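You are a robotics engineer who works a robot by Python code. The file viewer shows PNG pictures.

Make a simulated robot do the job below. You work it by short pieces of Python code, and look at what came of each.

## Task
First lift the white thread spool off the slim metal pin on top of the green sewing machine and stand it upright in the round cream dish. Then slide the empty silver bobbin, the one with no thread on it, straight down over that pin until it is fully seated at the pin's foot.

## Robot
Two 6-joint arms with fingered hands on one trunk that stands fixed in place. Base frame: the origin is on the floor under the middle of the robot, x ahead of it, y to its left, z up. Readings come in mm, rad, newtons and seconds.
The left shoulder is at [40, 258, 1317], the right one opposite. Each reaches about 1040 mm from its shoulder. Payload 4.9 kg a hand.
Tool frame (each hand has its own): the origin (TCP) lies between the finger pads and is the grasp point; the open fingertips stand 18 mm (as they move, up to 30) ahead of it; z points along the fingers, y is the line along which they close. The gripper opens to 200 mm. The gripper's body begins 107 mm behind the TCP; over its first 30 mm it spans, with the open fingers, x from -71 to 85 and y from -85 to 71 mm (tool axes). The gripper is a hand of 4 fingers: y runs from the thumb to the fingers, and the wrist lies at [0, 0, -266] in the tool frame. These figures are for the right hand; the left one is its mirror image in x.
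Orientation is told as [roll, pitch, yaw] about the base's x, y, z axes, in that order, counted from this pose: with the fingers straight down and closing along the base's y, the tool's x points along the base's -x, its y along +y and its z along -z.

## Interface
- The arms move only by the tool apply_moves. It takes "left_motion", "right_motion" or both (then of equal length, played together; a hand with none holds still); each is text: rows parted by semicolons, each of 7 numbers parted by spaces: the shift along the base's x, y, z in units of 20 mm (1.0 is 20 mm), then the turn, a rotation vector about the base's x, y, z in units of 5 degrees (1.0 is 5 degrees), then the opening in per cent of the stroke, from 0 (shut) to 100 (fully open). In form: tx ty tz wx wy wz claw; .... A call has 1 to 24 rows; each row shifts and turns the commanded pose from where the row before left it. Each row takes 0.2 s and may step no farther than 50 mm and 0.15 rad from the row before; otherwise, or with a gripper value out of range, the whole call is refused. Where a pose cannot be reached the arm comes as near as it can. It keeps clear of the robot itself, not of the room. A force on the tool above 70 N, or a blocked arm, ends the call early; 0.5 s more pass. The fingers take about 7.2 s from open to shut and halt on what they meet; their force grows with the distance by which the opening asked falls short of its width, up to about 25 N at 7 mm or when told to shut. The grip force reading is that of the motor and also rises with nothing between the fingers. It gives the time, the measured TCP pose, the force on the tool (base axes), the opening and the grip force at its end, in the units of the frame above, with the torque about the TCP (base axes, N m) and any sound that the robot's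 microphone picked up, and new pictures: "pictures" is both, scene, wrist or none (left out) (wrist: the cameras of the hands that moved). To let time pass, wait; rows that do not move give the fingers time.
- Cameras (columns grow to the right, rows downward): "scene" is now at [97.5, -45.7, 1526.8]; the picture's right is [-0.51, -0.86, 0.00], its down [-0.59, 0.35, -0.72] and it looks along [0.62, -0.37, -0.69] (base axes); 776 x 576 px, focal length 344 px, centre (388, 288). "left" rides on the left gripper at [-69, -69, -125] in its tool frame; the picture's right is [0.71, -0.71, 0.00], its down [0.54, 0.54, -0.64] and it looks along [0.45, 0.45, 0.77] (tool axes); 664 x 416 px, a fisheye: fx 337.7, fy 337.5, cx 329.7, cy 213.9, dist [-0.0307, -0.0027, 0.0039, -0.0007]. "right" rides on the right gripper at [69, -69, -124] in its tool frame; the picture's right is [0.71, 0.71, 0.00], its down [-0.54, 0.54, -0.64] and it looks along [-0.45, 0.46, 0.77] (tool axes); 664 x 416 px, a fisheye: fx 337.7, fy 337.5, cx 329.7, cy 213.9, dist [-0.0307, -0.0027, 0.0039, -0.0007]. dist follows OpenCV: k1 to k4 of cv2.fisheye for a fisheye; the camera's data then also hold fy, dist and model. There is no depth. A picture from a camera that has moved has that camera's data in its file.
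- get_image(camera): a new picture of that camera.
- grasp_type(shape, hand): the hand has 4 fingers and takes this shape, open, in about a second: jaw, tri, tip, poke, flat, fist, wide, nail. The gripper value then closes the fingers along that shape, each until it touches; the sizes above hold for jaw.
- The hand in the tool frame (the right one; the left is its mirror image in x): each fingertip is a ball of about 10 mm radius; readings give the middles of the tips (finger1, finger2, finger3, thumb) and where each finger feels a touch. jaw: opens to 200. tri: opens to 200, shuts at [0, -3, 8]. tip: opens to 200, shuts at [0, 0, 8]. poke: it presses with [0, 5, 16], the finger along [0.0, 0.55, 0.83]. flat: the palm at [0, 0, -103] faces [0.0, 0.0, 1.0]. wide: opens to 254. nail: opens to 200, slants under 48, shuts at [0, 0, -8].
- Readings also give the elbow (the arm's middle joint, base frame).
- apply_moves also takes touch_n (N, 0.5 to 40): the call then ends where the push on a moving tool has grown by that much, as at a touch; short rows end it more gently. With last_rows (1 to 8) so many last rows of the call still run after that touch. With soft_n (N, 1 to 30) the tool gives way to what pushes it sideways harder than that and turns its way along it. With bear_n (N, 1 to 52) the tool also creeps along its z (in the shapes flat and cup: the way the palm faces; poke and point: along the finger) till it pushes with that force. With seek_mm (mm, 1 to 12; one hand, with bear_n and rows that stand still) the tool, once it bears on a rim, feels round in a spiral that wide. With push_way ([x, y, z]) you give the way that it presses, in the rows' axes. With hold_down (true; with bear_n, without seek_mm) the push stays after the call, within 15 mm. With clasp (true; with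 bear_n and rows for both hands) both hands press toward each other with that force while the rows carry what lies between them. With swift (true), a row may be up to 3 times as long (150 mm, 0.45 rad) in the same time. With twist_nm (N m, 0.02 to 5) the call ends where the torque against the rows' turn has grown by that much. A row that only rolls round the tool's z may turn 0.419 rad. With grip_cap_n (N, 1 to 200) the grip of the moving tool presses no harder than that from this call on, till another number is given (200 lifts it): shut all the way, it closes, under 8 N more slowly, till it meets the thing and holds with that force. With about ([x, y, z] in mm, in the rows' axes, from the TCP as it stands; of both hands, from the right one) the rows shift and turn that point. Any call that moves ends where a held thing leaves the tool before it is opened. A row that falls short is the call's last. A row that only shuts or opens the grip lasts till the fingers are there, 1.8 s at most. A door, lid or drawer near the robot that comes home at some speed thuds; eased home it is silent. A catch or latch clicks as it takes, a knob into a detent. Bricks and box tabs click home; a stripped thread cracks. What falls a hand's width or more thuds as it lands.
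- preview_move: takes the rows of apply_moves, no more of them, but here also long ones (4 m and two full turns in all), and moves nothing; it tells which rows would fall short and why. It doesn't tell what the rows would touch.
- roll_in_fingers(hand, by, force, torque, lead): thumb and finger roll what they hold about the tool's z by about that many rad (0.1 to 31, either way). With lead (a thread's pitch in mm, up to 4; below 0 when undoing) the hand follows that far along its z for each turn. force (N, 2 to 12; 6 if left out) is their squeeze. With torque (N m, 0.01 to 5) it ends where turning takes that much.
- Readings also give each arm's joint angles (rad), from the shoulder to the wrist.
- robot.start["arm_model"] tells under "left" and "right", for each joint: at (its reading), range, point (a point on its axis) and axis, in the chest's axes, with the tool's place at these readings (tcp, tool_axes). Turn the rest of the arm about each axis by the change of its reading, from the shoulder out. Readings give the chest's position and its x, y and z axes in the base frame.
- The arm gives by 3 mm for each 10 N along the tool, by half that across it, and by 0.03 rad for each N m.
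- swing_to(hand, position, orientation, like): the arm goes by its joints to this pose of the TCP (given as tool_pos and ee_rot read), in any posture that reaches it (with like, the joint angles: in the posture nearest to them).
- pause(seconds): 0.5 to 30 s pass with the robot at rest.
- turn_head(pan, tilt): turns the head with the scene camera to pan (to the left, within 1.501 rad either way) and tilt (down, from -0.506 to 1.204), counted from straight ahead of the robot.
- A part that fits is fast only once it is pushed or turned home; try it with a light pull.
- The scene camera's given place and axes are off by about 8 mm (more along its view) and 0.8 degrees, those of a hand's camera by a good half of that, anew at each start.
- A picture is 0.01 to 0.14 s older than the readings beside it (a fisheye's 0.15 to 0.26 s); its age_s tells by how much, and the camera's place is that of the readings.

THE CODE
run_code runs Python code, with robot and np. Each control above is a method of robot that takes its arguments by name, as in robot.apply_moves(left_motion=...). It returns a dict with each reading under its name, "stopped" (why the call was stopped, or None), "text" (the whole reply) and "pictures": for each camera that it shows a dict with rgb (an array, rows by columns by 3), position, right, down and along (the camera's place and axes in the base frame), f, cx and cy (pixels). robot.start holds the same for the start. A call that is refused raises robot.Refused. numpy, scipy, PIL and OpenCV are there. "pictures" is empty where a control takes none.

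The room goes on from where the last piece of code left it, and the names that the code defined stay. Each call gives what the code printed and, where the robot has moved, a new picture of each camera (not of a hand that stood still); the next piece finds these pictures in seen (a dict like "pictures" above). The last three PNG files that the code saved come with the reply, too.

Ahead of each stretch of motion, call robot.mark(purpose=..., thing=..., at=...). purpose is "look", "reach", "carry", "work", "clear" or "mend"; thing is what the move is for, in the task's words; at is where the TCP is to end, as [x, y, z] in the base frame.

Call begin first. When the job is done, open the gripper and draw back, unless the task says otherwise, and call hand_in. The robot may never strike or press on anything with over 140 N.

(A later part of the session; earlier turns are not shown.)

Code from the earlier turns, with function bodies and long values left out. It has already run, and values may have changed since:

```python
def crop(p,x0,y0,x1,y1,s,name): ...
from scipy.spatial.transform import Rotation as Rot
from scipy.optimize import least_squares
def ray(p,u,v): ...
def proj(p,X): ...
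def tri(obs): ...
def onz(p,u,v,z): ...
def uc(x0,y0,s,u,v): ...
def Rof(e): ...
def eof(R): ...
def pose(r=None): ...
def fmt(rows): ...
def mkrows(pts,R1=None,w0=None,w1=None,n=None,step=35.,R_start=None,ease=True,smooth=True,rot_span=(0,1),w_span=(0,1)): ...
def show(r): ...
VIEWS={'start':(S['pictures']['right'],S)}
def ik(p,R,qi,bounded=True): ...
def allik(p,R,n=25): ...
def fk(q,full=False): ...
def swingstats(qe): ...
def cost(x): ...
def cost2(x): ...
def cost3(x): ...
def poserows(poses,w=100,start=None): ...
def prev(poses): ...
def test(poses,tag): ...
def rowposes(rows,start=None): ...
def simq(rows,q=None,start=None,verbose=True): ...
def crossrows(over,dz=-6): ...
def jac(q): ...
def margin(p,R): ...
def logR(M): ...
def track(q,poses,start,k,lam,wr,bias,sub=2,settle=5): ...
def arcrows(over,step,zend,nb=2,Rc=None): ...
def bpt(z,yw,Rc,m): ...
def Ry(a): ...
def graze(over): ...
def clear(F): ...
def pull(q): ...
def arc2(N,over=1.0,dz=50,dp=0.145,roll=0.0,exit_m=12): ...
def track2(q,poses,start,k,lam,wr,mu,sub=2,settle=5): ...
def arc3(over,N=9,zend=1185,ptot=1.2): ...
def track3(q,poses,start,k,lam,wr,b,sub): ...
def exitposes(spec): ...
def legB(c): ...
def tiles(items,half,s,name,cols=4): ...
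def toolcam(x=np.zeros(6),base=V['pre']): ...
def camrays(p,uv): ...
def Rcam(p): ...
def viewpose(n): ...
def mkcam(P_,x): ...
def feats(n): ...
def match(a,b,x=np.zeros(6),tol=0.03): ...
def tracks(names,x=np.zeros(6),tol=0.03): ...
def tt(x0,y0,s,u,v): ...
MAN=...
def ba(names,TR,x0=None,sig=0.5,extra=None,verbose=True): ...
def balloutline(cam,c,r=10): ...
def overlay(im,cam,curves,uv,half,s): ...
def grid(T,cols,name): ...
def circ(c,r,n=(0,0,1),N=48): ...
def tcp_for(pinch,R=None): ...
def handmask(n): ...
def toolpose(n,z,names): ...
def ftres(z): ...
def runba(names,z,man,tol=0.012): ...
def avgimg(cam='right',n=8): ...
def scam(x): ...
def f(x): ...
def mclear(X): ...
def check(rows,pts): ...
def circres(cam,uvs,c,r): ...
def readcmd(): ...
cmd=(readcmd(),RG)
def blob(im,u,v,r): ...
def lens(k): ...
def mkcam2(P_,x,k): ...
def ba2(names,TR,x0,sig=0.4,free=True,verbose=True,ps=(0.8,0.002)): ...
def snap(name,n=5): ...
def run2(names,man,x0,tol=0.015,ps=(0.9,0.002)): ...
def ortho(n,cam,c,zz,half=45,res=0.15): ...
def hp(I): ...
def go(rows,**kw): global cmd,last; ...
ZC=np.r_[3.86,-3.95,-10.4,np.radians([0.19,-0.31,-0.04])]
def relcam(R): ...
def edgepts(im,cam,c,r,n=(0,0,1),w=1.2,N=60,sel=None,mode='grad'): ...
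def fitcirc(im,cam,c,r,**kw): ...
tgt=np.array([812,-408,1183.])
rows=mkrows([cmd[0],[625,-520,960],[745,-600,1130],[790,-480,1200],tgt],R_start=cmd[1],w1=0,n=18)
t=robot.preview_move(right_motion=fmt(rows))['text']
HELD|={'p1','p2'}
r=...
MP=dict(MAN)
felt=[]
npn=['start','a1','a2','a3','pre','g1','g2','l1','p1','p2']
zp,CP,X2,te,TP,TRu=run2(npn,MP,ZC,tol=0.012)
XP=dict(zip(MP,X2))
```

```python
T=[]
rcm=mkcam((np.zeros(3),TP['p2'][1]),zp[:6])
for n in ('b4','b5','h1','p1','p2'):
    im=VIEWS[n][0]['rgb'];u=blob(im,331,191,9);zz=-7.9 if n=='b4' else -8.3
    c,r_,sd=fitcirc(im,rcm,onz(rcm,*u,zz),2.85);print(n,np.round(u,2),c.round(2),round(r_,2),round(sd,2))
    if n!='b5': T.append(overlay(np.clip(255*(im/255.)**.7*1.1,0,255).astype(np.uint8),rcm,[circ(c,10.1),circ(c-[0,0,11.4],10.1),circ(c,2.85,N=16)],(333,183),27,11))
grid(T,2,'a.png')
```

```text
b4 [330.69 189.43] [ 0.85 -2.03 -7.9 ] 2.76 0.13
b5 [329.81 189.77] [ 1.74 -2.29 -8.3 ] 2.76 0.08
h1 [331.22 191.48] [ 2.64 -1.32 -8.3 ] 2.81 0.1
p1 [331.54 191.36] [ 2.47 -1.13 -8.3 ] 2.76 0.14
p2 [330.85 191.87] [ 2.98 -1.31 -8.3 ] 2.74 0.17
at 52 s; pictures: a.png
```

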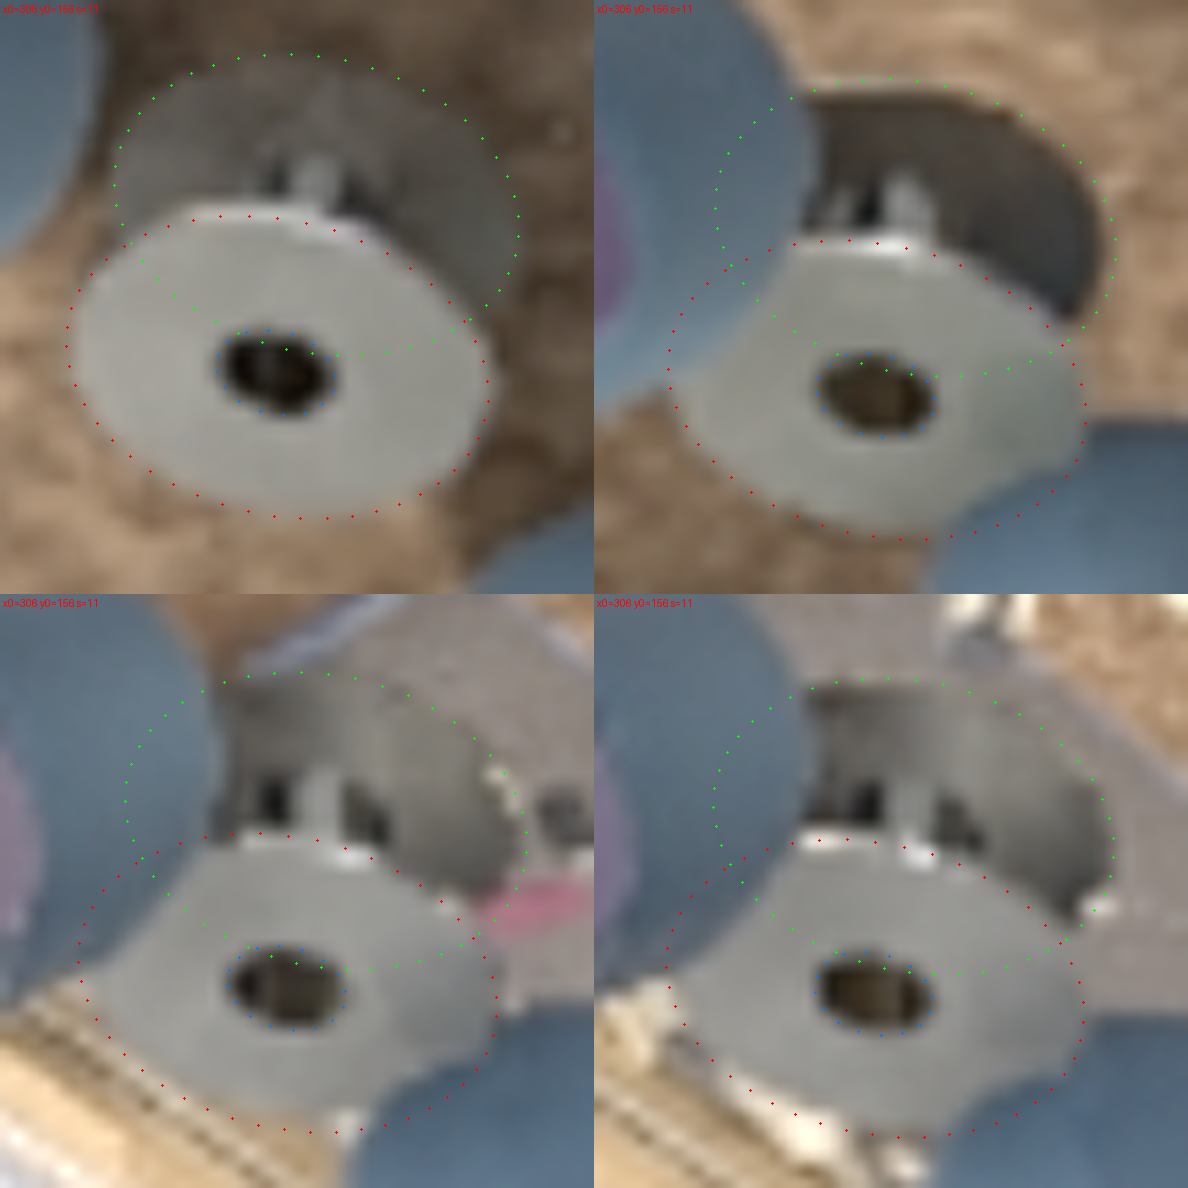

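```python
robot.mark(purpose='work',thing='empty silver bobbin',at=[821,-362.5,1105])
r=go(mkrows([cmd[0],cmd[0]+[0.9,1.05,-11.5]],R_start=cmd[1],w1=0,n=3)+[[0,0,0,0,0,0,0]]);snap('p3');HELD|={'p3','p4','p5','p6'}
MAPX={}
for t,X_,e in zip(TRu,X2,te):
    if e<0.6 and len(t)>2:
        for o in t: MAPX[o]=X_
def locate(n,refs=('p2','g1','g2','l1')):
    Xs=[];Us=[]
    for a in refs:
        (ua,da),(ub,db)=feats(a),feats(n);cam=mkcam(viewpose(n),zp[:6])
        for i,u in enumerate(ua):
            X_=MAPX.get((a,*u.round(2)))
            if X_ is None: continue
            k=np.nonzero(np.linalg.norm(ub-proj(cam,X_),axis=1)<5)[0]
            if len(k):
                s=db[k]@da[i]
                if s.max()>.93: Xs.append(X_);Us.append(ub[k[s.argmax()]])
    Xs=np.array(Xs);Us=np.array(Us);P_=viewpose(n)
    tp=lambda x:(P_[0]+x[:3],Rot.from_rotvec(x[3:]).as_matrix()@P_[1])
    s=least_squares(lambda x:(proj(mkcam(tp(x),zp[:6]),Xs)-Us).ravel(),np.zeros(6),loss='cauchy',f_scale=.4,x_scale=[1,1,1,.003,.003,.003])
    print(n,len(Xs),'med',np.median(np.abs(s.fun)).round(2),'tool',tp(s.x)[0].round(2),eof(tp(s.x)[1]).round(4))
    return tp(s.x),mkcam(tp(s.x),zp[:6])
PIN=np.array([822.3,-365.25])
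def report(n):
    P_,cam=locate(n);im=VIEWS[n][0]['rgb'];u=blob(im,331,191,9)
    c=fitcirc(im,cam,onz(cam,*u,P_[0][2]-7.8),2.85)[0];print('bore top',c.round(2),'pin-bore',(PIN-c[:2]).round(2))
    f_=fitcirc(im,cam,XP['felt'],13.8,w=2,sel=lambda d:d[0]<11)[0];print('felt seen - map',(f_-XP['felt']).round(2))
    grid([overlay(np.clip(255*(im/255.)**.8,0,255).astype(np.uint8),cam,[circ(c,10.1),circ(c-[0,0,11.4],10.1),circ(np.r_[PIN,1135],2.2,N=12)],(337,168),50,10)],1,'a.png')
locate('p2');report('p3')
```

```text
stopped None
  clock 52.9
  right_tool_pos [819.9, -363.1, 1156.2]
  right_ee_rot [0.003, -0.243, -0.498]
  right_contact_force [0.1, -0.5, -0.5]
  right_torque [0.0, -0.03, -0.02]
  right_width 17.5
  right_grasp_force 3.1
  right_fingertips [[136.0, 0.0, -5.0], [-1.4, 17.8, 8.1], [-130.2, 0.2, -0.8], [0.2, -18.5, 8.0]]
  right_joint angles [1.283, 0.112, 0.0, 0.815, 0.838, -2.386, -0.3]
  right_touch [None, [1.2, 9.8, 8.2], None, [0.5, -11.8, 8.0]]
  right joints allow a turn about the tool's z of [3.316, -2.618]
  cmd [ 820.9 -362.4 1157.5] [ 0.    -0.244 -0.5  ]
p2 930 med 0.09 tool [ 818.99 -365.   1170.83] [ 0.0017 -0.244  -0.4988]
p3 632 med 0.11 tool [ 821.46 -363.   1156.78] [ 0.0029 -0.2429 -0.499 ]
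bore top [ 823.86 -364.29 1149.  ] pin-bore [-1.56 -0.96]
felt seen - map [ 0.2  -0.02  0.  ]
at 53 s; pictures: scene, right, a.png
```

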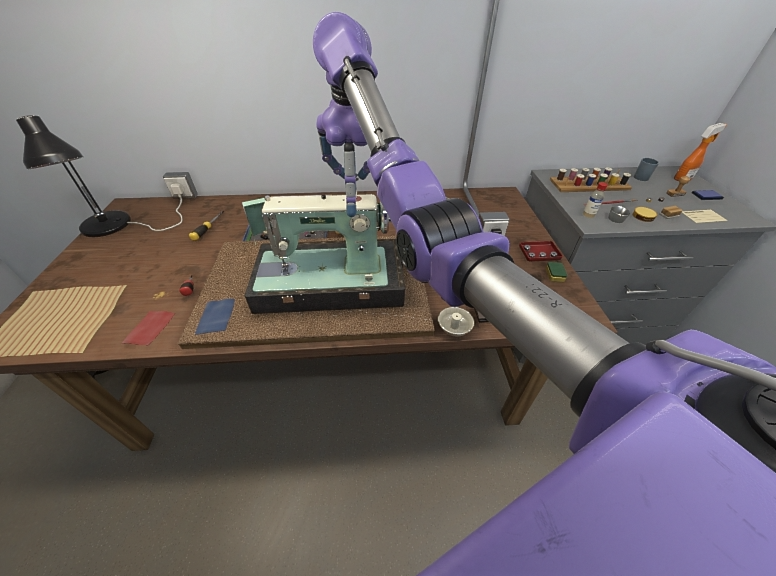

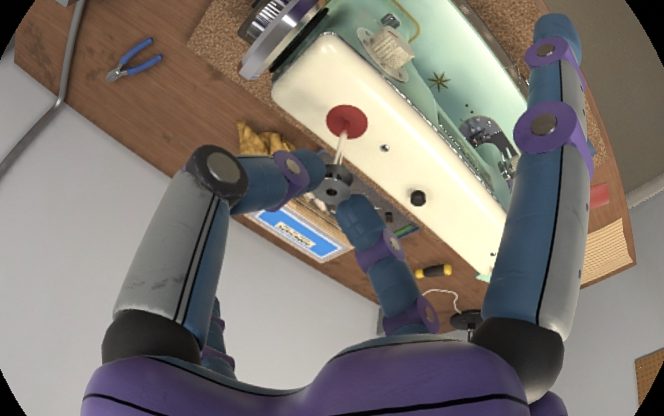

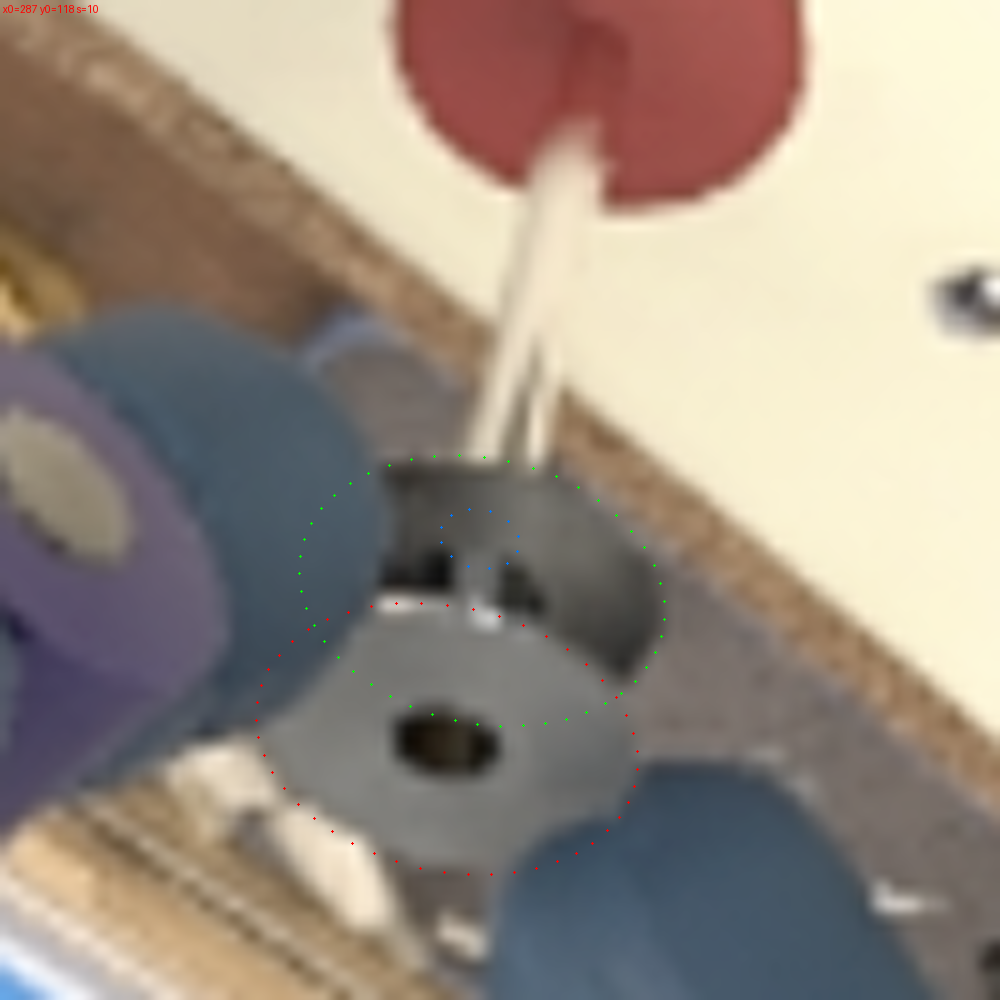

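```python
r=go([[-1.5/20,-0.9/20,0,0,0,0,0],[0]*7,[0]*7]);snap('p4');report('p4')
```

```text
stopped None
  clock 53.8
  right_tool_pos [818.9, -362.8, 1156.5]
  right_ee_rot [0.003, -0.243, -0.498]
  right_contact_force [0.0, -0.3, 1.2]
  right_torque [-0.01, 0.0, 0.0]
  right_width 17.5
  right_grasp_force 3.1
  right_fingertips [[136.0, 0.0, -5.0], [-1.2, 17.0, 7.6], [-130.2, 0.2, -0.8], [1.1, -18.9, 8.4]]
  right_joint angles [1.274, 0.112, 0.0, 0.831, 0.848, -2.4, -0.291]
  left_mean force [-0.27, 0.03, 0.43]
  right_mean force [-0.18, 0.03, -0.1]
  right_touch [None, [-0.8, 9.5, 8.9], None, [-0.2, -10.8, 8.3]]
  right joints allow a turn about the tool's z of [3.142, -2.618]
  cmd [ 819.4 -363.3 1157.5] [ 0.    -0.244 -0.5  ]
p4 659 med 0.11 tool [ 818.72 -363.16 1156.69] [ 0.0024 -0.2441 -0.4984]
bore top [ 821.16 -364.51 1148.9 ] pin-bore [ 1.14 -0.74]
felt seen - map [ 0.09 -0.09  0.  ]
at 54 s; pictures: scene, a.png
```

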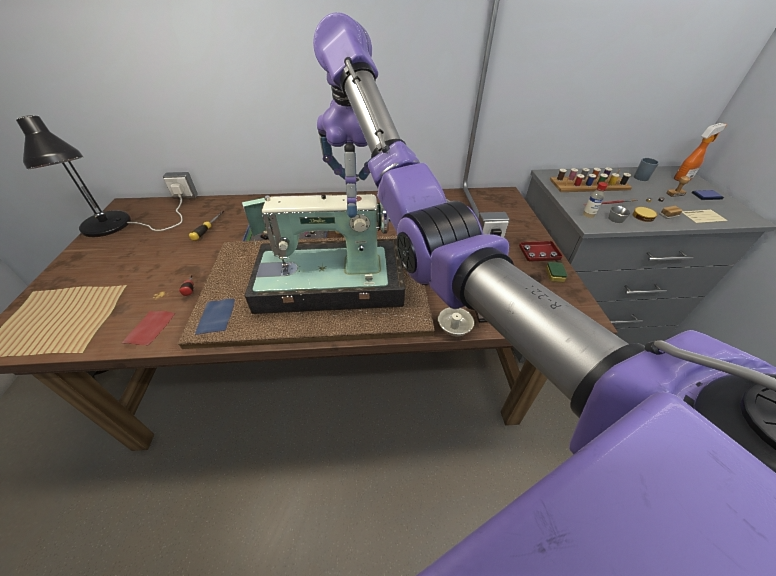

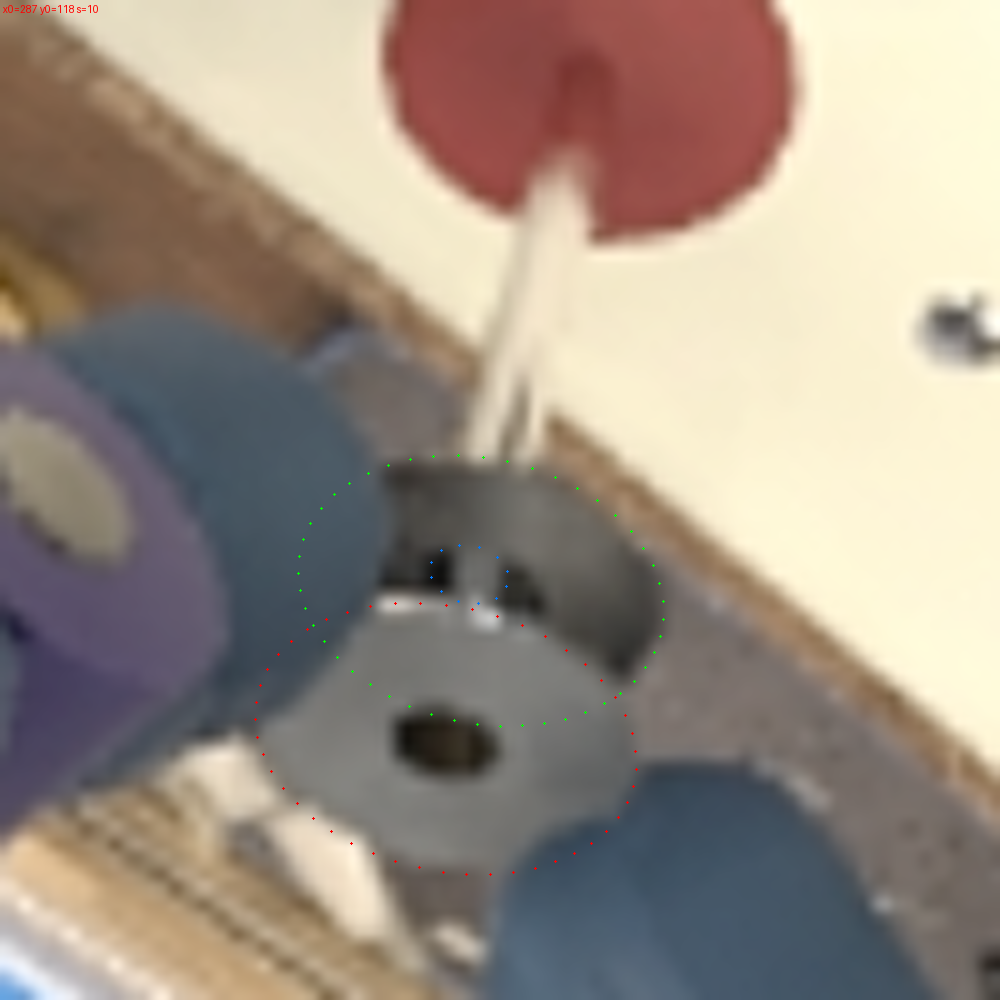

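```python
r=go([[0.7/20,-0.7/20,0,0,0,0,0],[0,0,-0.025,0,0,0,0]]+[[0,0,-0.04,0,0,0,0]]*6+[[0]*7],touch_n=1.5);snap('p5');report('p5')
```

```text
stopped stopped in row 6 (right hand): the force on the tool changed by as much as was asked; the commanded pose now lies on the row's line, as far along as the tool got
  clock 55.6
  right_tool_pos [820.3, -363.7, 1155.2]
  right_ee_rot [0.003, -0.243, -0.498]
  right_contact_force [0.3, 0.4, 0.2]
  right_torque [0.02, 0.01, 0.01]
  right_width 17.3
  right_grasp_force 3.1
  right_fingertips [[136.0, 0.0, -5.0], [-1.2, 17.0, 7.6], [-130.2, 0.2, -0.8], [1.1, -18.9, 8.4]]
  right_joint angles [1.278, 0.113, 0.0, 0.82, 0.84, -2.388, -0.302]
  right_touch [None, [-0.5, 9.3, 8.0], None, [-1.2, -10.9, 7.5]]
  right joints allow a turn about the tool's z of [3.316, -2.618]
  stopped in row 6 (right hand) the force on the tool changed by as much as was asked; the commanded pose now lies on the row's line, as far along as the tool got
  cmd [ 820.1 -364.2 1155.6] [ 0.    -0.244 -0.5  ]
p5 643 med 0.11 tool [ 820.39 -364.29 1155.48] [ 0.0022 -0.2432 -0.4987]
bore top [ 822.47 -366.3  1147.7 ] pin-bore [-0.17  1.05]
felt seen - map [0.25 0.06 0.  ]
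at 56 s; pictures: scene, a.png
```

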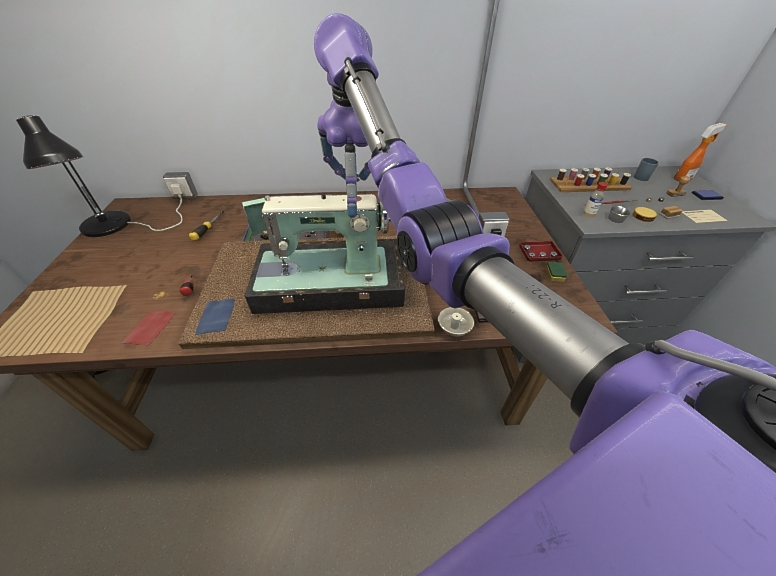

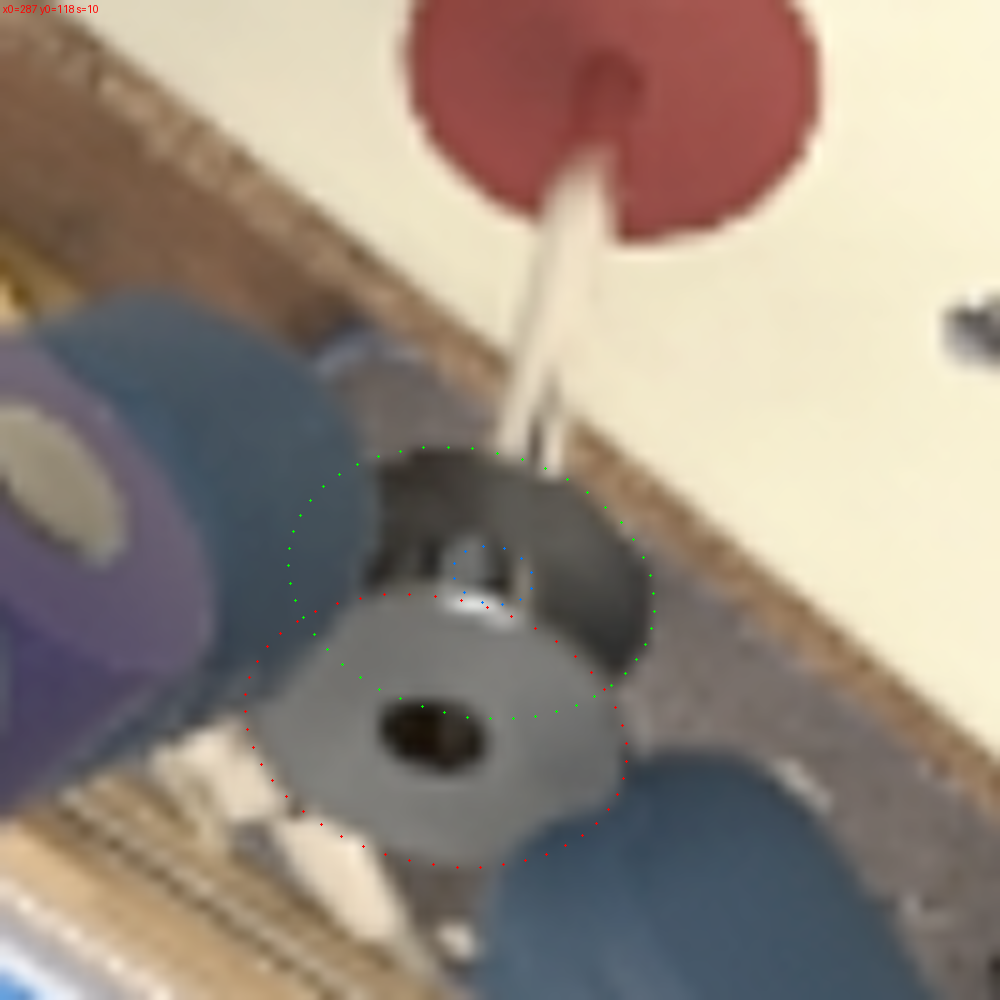

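```python
T=[]
for n in ('a1','a2','g1','g2','p1','p2'):
    T.append(overlay(VIEWS[n][0]['rgb'],CP[n],[circ(np.r_[PIN,1135.1],2.1,N=16),circ(np.r_[PIN,1131],2.1,N=16)],proj(CP[n],np.r_[PIN,1133.5]),11,18))
grid(T,3,'a.png')
T=[]
for n in ('b5','h1','p4','p5'):
    im=VIEWS[n][0]['rgb'];u=blob(im,331,191,9)
    c,r_,sd=fitcirc(im,rcm,onz(rcm,*u,-7.8),2.85);print(n,np.round(u,2),c.round(2))
    T.append(overlay(np.clip(255*(im/255.)**.7*1.1,0,255).astype(np.uint8),rcm,[circ(c,10.0),circ(c-[0,0,11.0],10.0),circ(c,2.85,N=16)],(333,183),27,11))
grid(T,2,'b.png')
```

```text
b5 [329.81 189.77] [ 1.21 -2.35 -7.8 ]
h1 [331.22 191.48] [ 2.11 -1.38 -7.8 ]
p4 [330.85 191.86] [ 2.44 -1.36 -7.8 ]
p5 [329.79 191.08] [ 2.1  -2.02 -7.8 ]
at 56 s; pictures: a.png, b.png
```

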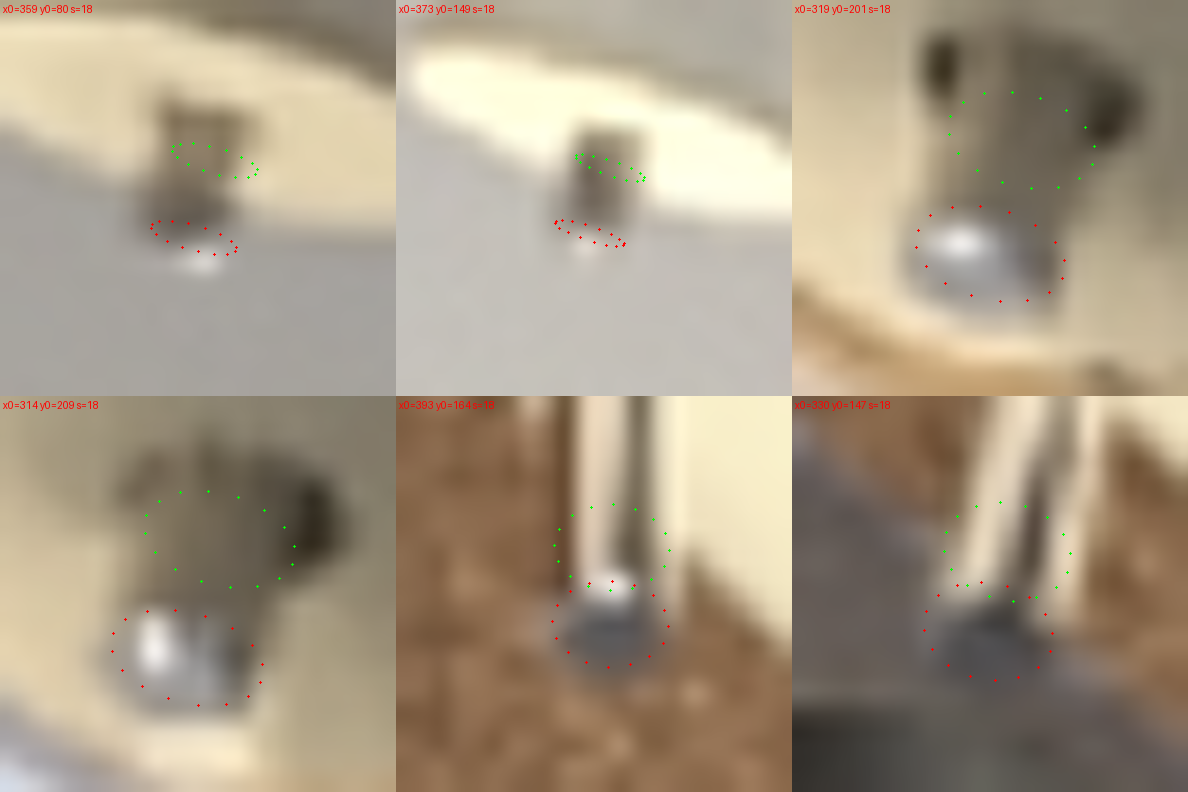

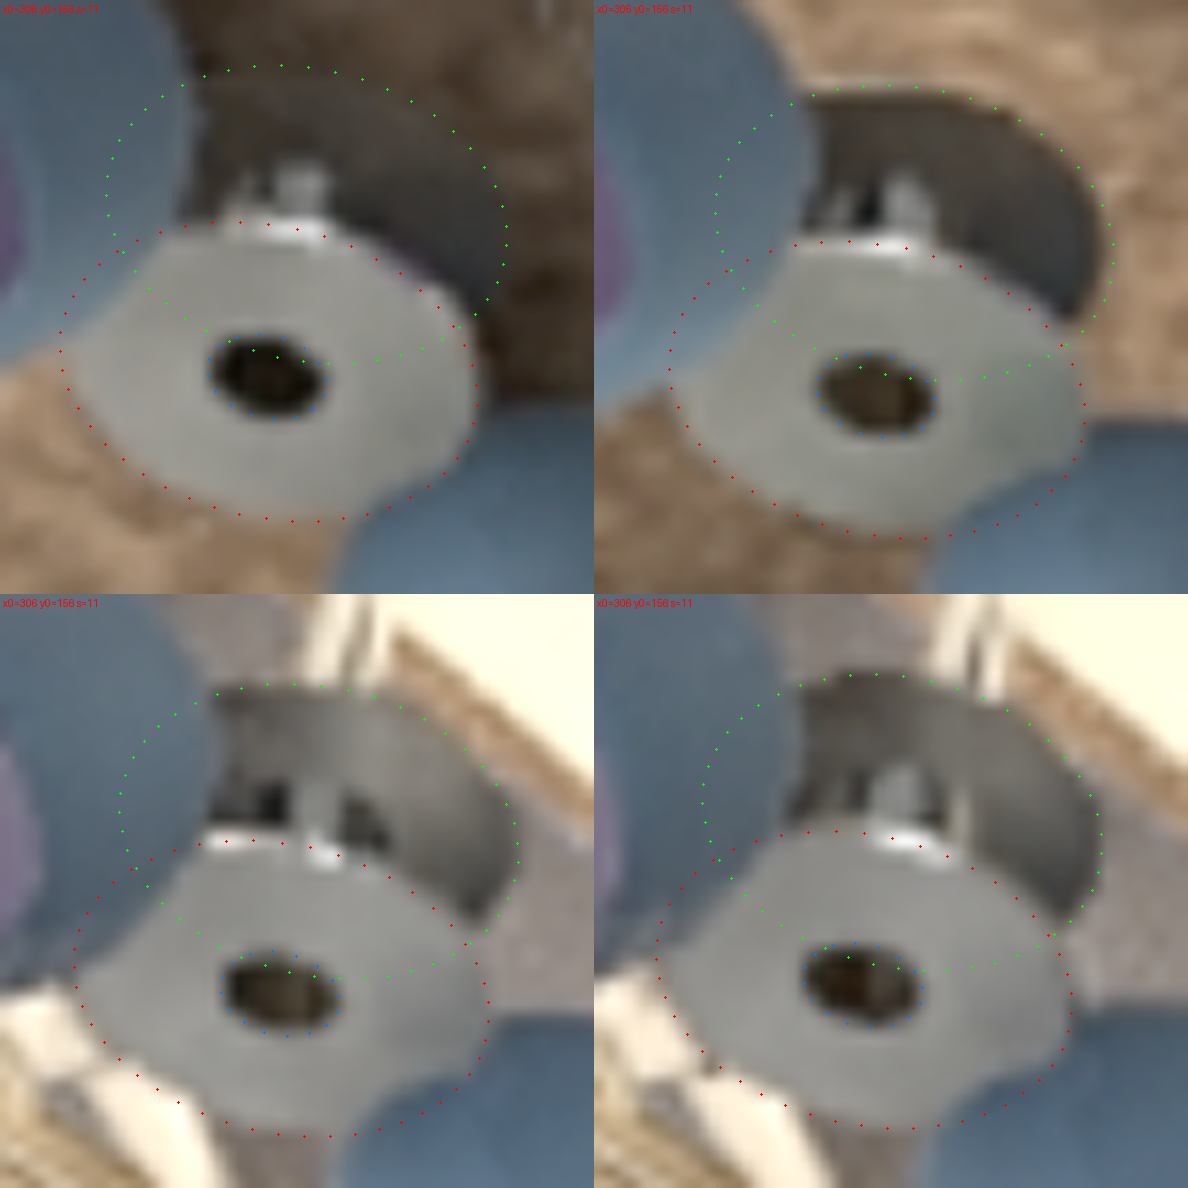

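```python
r=go([[-0.35/20,0.8/20,0,0,0,0,0],[0]*7,[0,0,-0.03,0,0,0,0]]+[[0,0,-0.05,0,0,0,0]]*7,touch_n=2.5);snap('p6');report('p6')
```

```text
stopped None
  clock 58.1
  right_tool_pos [819.8, -363.1, 1148.3]
  right_ee_rot [0.003, -0.247, -0.496]
  right_contact_force [0.9, 0.5, 0.3]
  right_torque [0.01, -0.03, -0.01]
  right_width 17.1
  right_grasp_force 2.8
  right_fingertips [[136.0, 0.0, -5.0], [-0.3, 17.0, 7.8], [-130.2, 0.2, -0.8], [1.1, -18.9, 8.4]]
  right_joint angles [1.262, 0.113, 0.0, 0.831, 0.836, -2.377, -0.307]
  right_touch [None, [1.1, 9.1, 7.5], None, [0.0, -10.6, 9.4]]
  right joints allow a turn about the tool's z of [3.316, -2.618]
  cmd [ 819.8 -363.4 1148. ] [ 0.    -0.244 -0.5  ]
p6 642 med 0.12 tool [ 820.07 -363.96 1148.47] [ 0.0028 -0.244  -0.4986]
bore top [ 821.87 -366.07 1140.7 ] pin-bore [0.43 0.82]
felt seen - map [ 0.24 -0.04  0.  ]
at 58 s; pictures: scene, right, a.png
```

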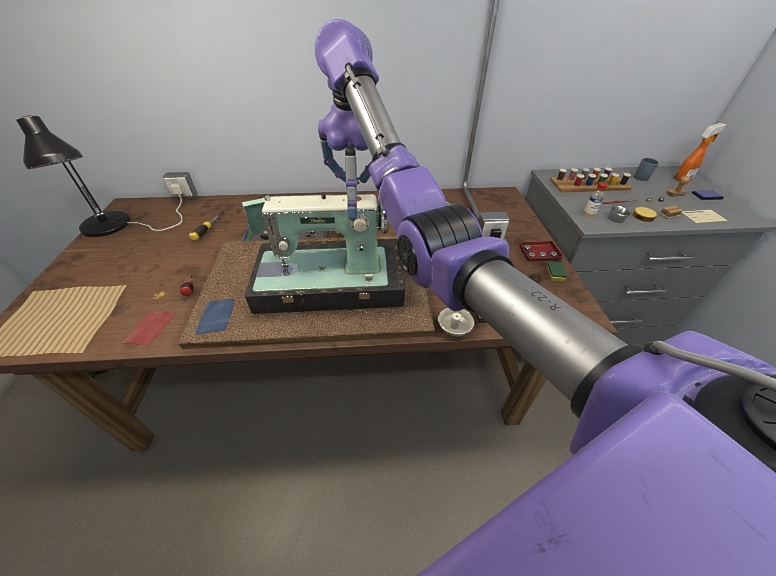

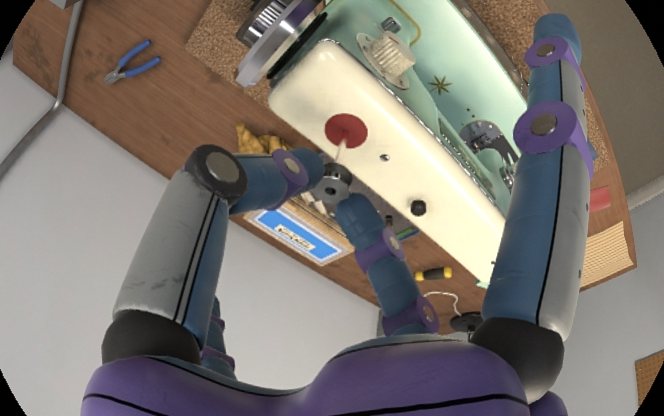

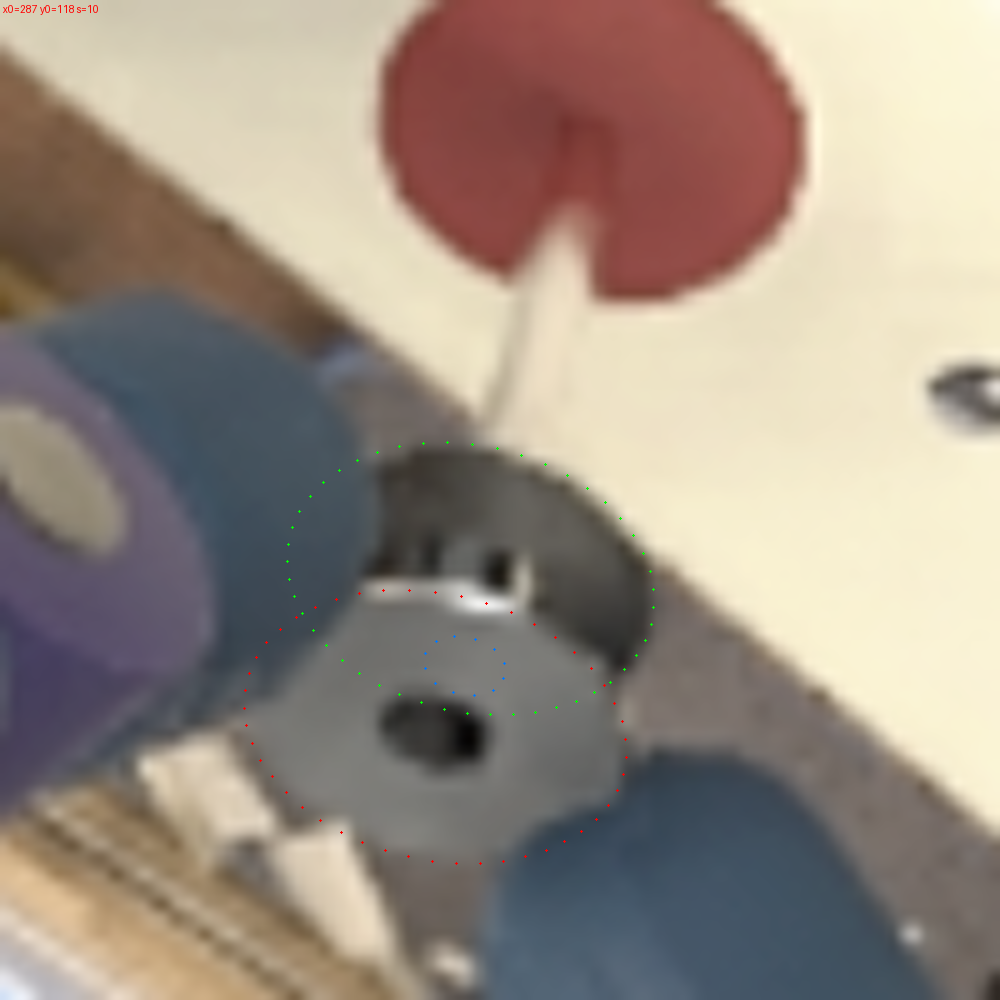

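```python
robot.mark(purpose='work',thing='empty silver bobbin',at=[820,-363,1104.5])
dz=[2.5,4,4.8,4.8,4.8,4.8,4.8,4,3,2,1.5,1.2,1.2,1.2,1.2,1.2,1.2]
rows=[[0,0,-d/20,0,0,0,0] for d in dz];rows[0][0]=0.2/20;rows[0][1]=0.4/20
r=go(rows,touch_n=3);snap('s1');HELD.add('s1')
P_,cam=locate('s1',refs=('g1','g2','p2'))
grid([overlay(VIEWS['s1'][0]['rgb'],cam,[circ(np.r_[PIN,1085],10.1),circ(np.r_[PIN,1096.5],10.1)],(332,210),65,8)],1,'a.png')
```

```text
stopped stopped in row 16 (right hand): the force on the tool changed by as much as was asked; the commanded pose now lies on the row's line, as far along as the tool got
  clock 61.7
  right_tool_pos [819.0, -363.1, 1105.3]
  right_ee_rot [0.001, -0.245, -0.496]
  right_contact_force [0.0, 0.1, 0.2]
  right_torque [0.01, 0.02, 0.0]
  right_width 17.4
  right_grasp_force 5.4
  right_fingertips [[131.3, -0.5, -1.1], [-0.6, 16.3, 7.6], [-120.0, -0.3, 4.1], [1.1, -18.9, 8.4]]
  right_joint angles [1.187, 0.113, 0.0, 0.864, 0.792, -2.306, -0.349]
  right_touch [None, [-0.2, 8.3, 8.1], None, [-0.1, -12.6, 9.0]]
  right joints allow a turn about the tool's z of [3.316, -2.618]
  stopped in row 16 (right hand) the force on the tool changed by as much as was asked; the commanded pose now lies on the row's line, as far along as the tool got
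  cmd [ 820.4 -363.1 1105.1] [ 0.    -0.244 -0.5  ]
s1 534 med 0.13 tool [ 819.26 -363.62 1105.34] [ 0.0015 -0.2434 -0.4981]
at 62 s; pictures: scene, right, a.png
```

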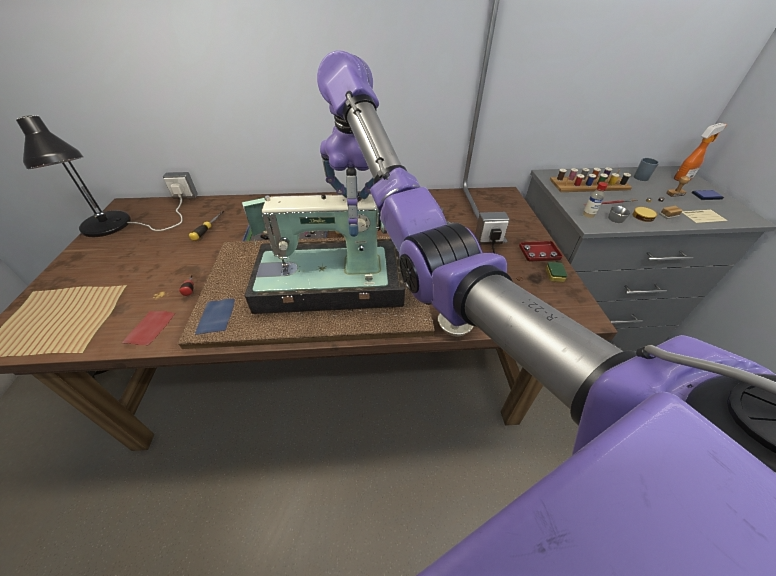

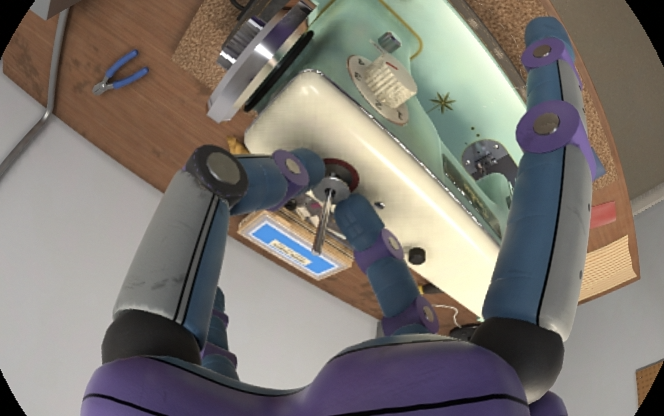

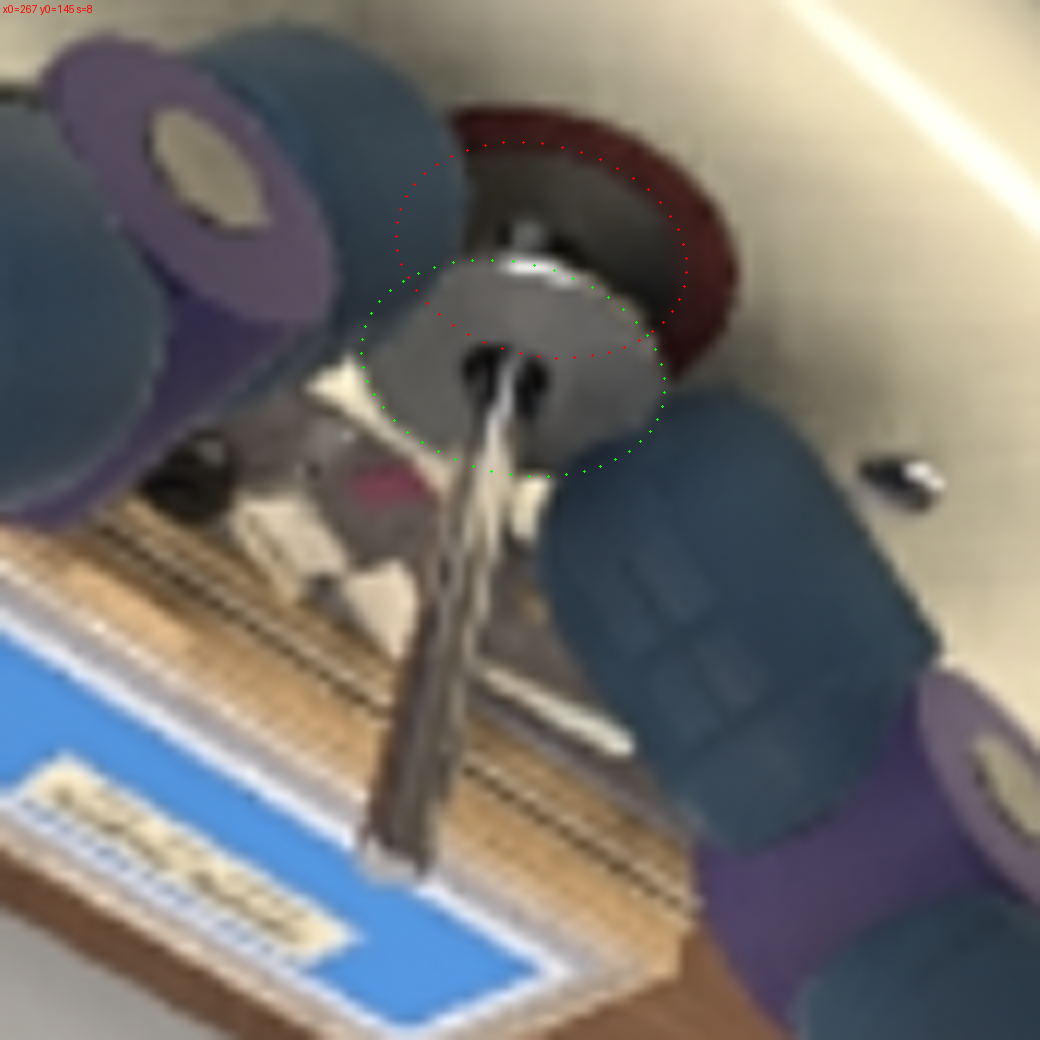

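```python
tgt=np.array([765,-490,1235.]);a=cmd[0]
rows=[[0,0,0,0,0,0,22]]+mkrows([a,a+[0,0,70],a+[0,0,125],tgt],R1=Rof([0,-np.radians(22),-0.5]),R_start=cmd[1],w0=44,w1=70,n=10,rot_span=(0.35,1))
t=robot.preview_move(right_motion=fmt(rows))['text'];print(t)
check(rows,[[146,0,-3],[-146,0,-3],[-120,0,14],[0,-32,8],[0,32,8]])
if 'fall short' not in t:
    robot.mark(purpose='clear',thing='empty silver bobbin',at=[float(x) for x in tgt])
    r=go(rows[:1])
    if r['right_width']>32:
        snap('s2');r=go(rows[1:]);snap('f1')
        P_,cam=locate('f1',refs=('p1','pre','l1','a3','p2'))
        P2,cam2=locate('s2',refs=('g1','g2','p2'))
        cv_=[circ(np.r_[PIN,1085],10.1,N=20),circ(np.r_[PIN,1096.5],10.1,N=20)]
        grid([overlay(VIEWS['s2'][0]['rgb'],cam2,cv_,(332,195),40,7),overlay(VIEWS['f1'][0]['rgb'],cam,cv_,proj(cam,np.r_[PIN,1105]),28,10)],2,'a.png')
        crop(VIEWS['f1'][2],320,165,500,345,6,'b.png')
```

```text
every row is in reach
right fingertips at the last pose, as now bent (base frame): [[658.0, -431.0, 1186.0], [775.0, -477.0, 1229.0], [864.0, -544.0, 1275.0], [758.0, -508.0, 1227.0]]
[ 820. -363. 1105.] [ 1.19  0.11  0.    0.85  0.78 -2.3  -0.35] 0.0 [  0.  27. 198.] 473
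[ 820. -363. 1115.] [ 1.21  0.11  0.    0.85  0.8  -2.32 -0.34] 0.0 [  6.  27. 208.] 473
[ 820. -363. 1134.] [ 1.24  0.11  0.    0.84  0.82 -2.35 -0.32] 0.0 [ 24.  27. 227.] 473
[ 819. -366. 1158.] [ 1.28  0.12  0.    0.82  0.84 -2.39 -0.3 ] 0.0 [ 48.  30. 251.] 471
[ 816. -374. 1185.] [ 1.32  0.13  0.    0.81  0.88 -2.45 -0.27] 0.0 [ 75.  43. 277.] 463
[ 808. -392. 1208.] [ 1.32  0.15  0.    0.88  0.94 -2.52 -0.24] 0.0 [ 90.  62. 296.] 449
[ 797. -416. 1222.] [ 1.3   0.19  0.    0.96  1.   -2.58 -0.23] 0.0 [ 97.  79. 306.] 428
[ 786. -442. 1230.] [ 1.27  0.24  0.    1.03  1.06 -2.62 -0.22] 0.0 [ 98.  96. 310.] 406
[ 776. -464. 1233.] [ 1.24  0.28  0.    1.08  1.1  -2.64 -0.22] 0.0 [ 98. 113. 310.] 386
[ 769. -481. 1235.] [ 1.22  0.31  0.    1.12  1.13 -2.64 -0.23] 0.0 [ 96. 127. 309.] 372
[ 765. -490. 1235.] [ 1.2   0.33  0.    1.15  1.14 -2.64 -0.24] 0.0 [ 96. 135. 308.] 363
stopped None
  clock 63.2
  right_tool_pos [819.5, -361.5, 1105.8]
  right_ee_rot [0.001, -0.245, -0.496]
  right_contact_force [-0.7, -0.2, 0.4]
  right_torque [0.01, 0.0, -0.01]
  right_width 44.3
  right_grasp_force 0.0
  right_fingertips [[141.8, 0.0, -10.2], [-0.3, 31.4, 7.1], [-146.7, 1.0, -12.7], [0.1, -31.9, 8.1]]
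  right_joint angles [1.187, 0.112, 0.0, 0.862, 0.791, -2.302, -0.349]
  left_mean force [0.01, 0.01, -0.21]
  right_mean force [0.09, -0.3, 0.36]
  right joints allow a turn about the tool's z of [3.316, -2.618]
  cmd [ 820.4 -363.1 1105.1] [ 0.    -0.244 -0.5  ]
stopped None
  clock 65.7
  right_tool_pos [764.3, -489.3, 1237.2]
  right_ee_rot [0.008, -0.388, -0.499]
  right_contact_force [-1.1, -0.5, -0.6]
  right_torque [-0.01, 0.0, -0.01]
  right_width 69.6
  right_grasp_force 0.0
  right_fingertips [[146.2, -0.1, -13.2], [0.6, 43.7, 8.2], [-146.7, 1.0, -12.7], [-0.2, -44.7, 7.9]]
  right_joint angles [1.203, 0.333, 0.0, 1.154, 1.152, -2.648, -0.229]
  right joints allow a turn about the tool's z of [3.142, -2.793]
  cmd [ 765. -490. 1235.] [-0.    -0.384 -0.5  ]
f1 291 med 0.17 tool [ 764.39 -488.57 1236.72] [ 0.0058 -0.3858 -0.5001]
s2 508 med 0.13 tool [ 819.82 -362.59 1105.31] [ 0.0024 -0.2433 -0.4982]
at 66 s; pictures: scene, right, a.png, b.png
```

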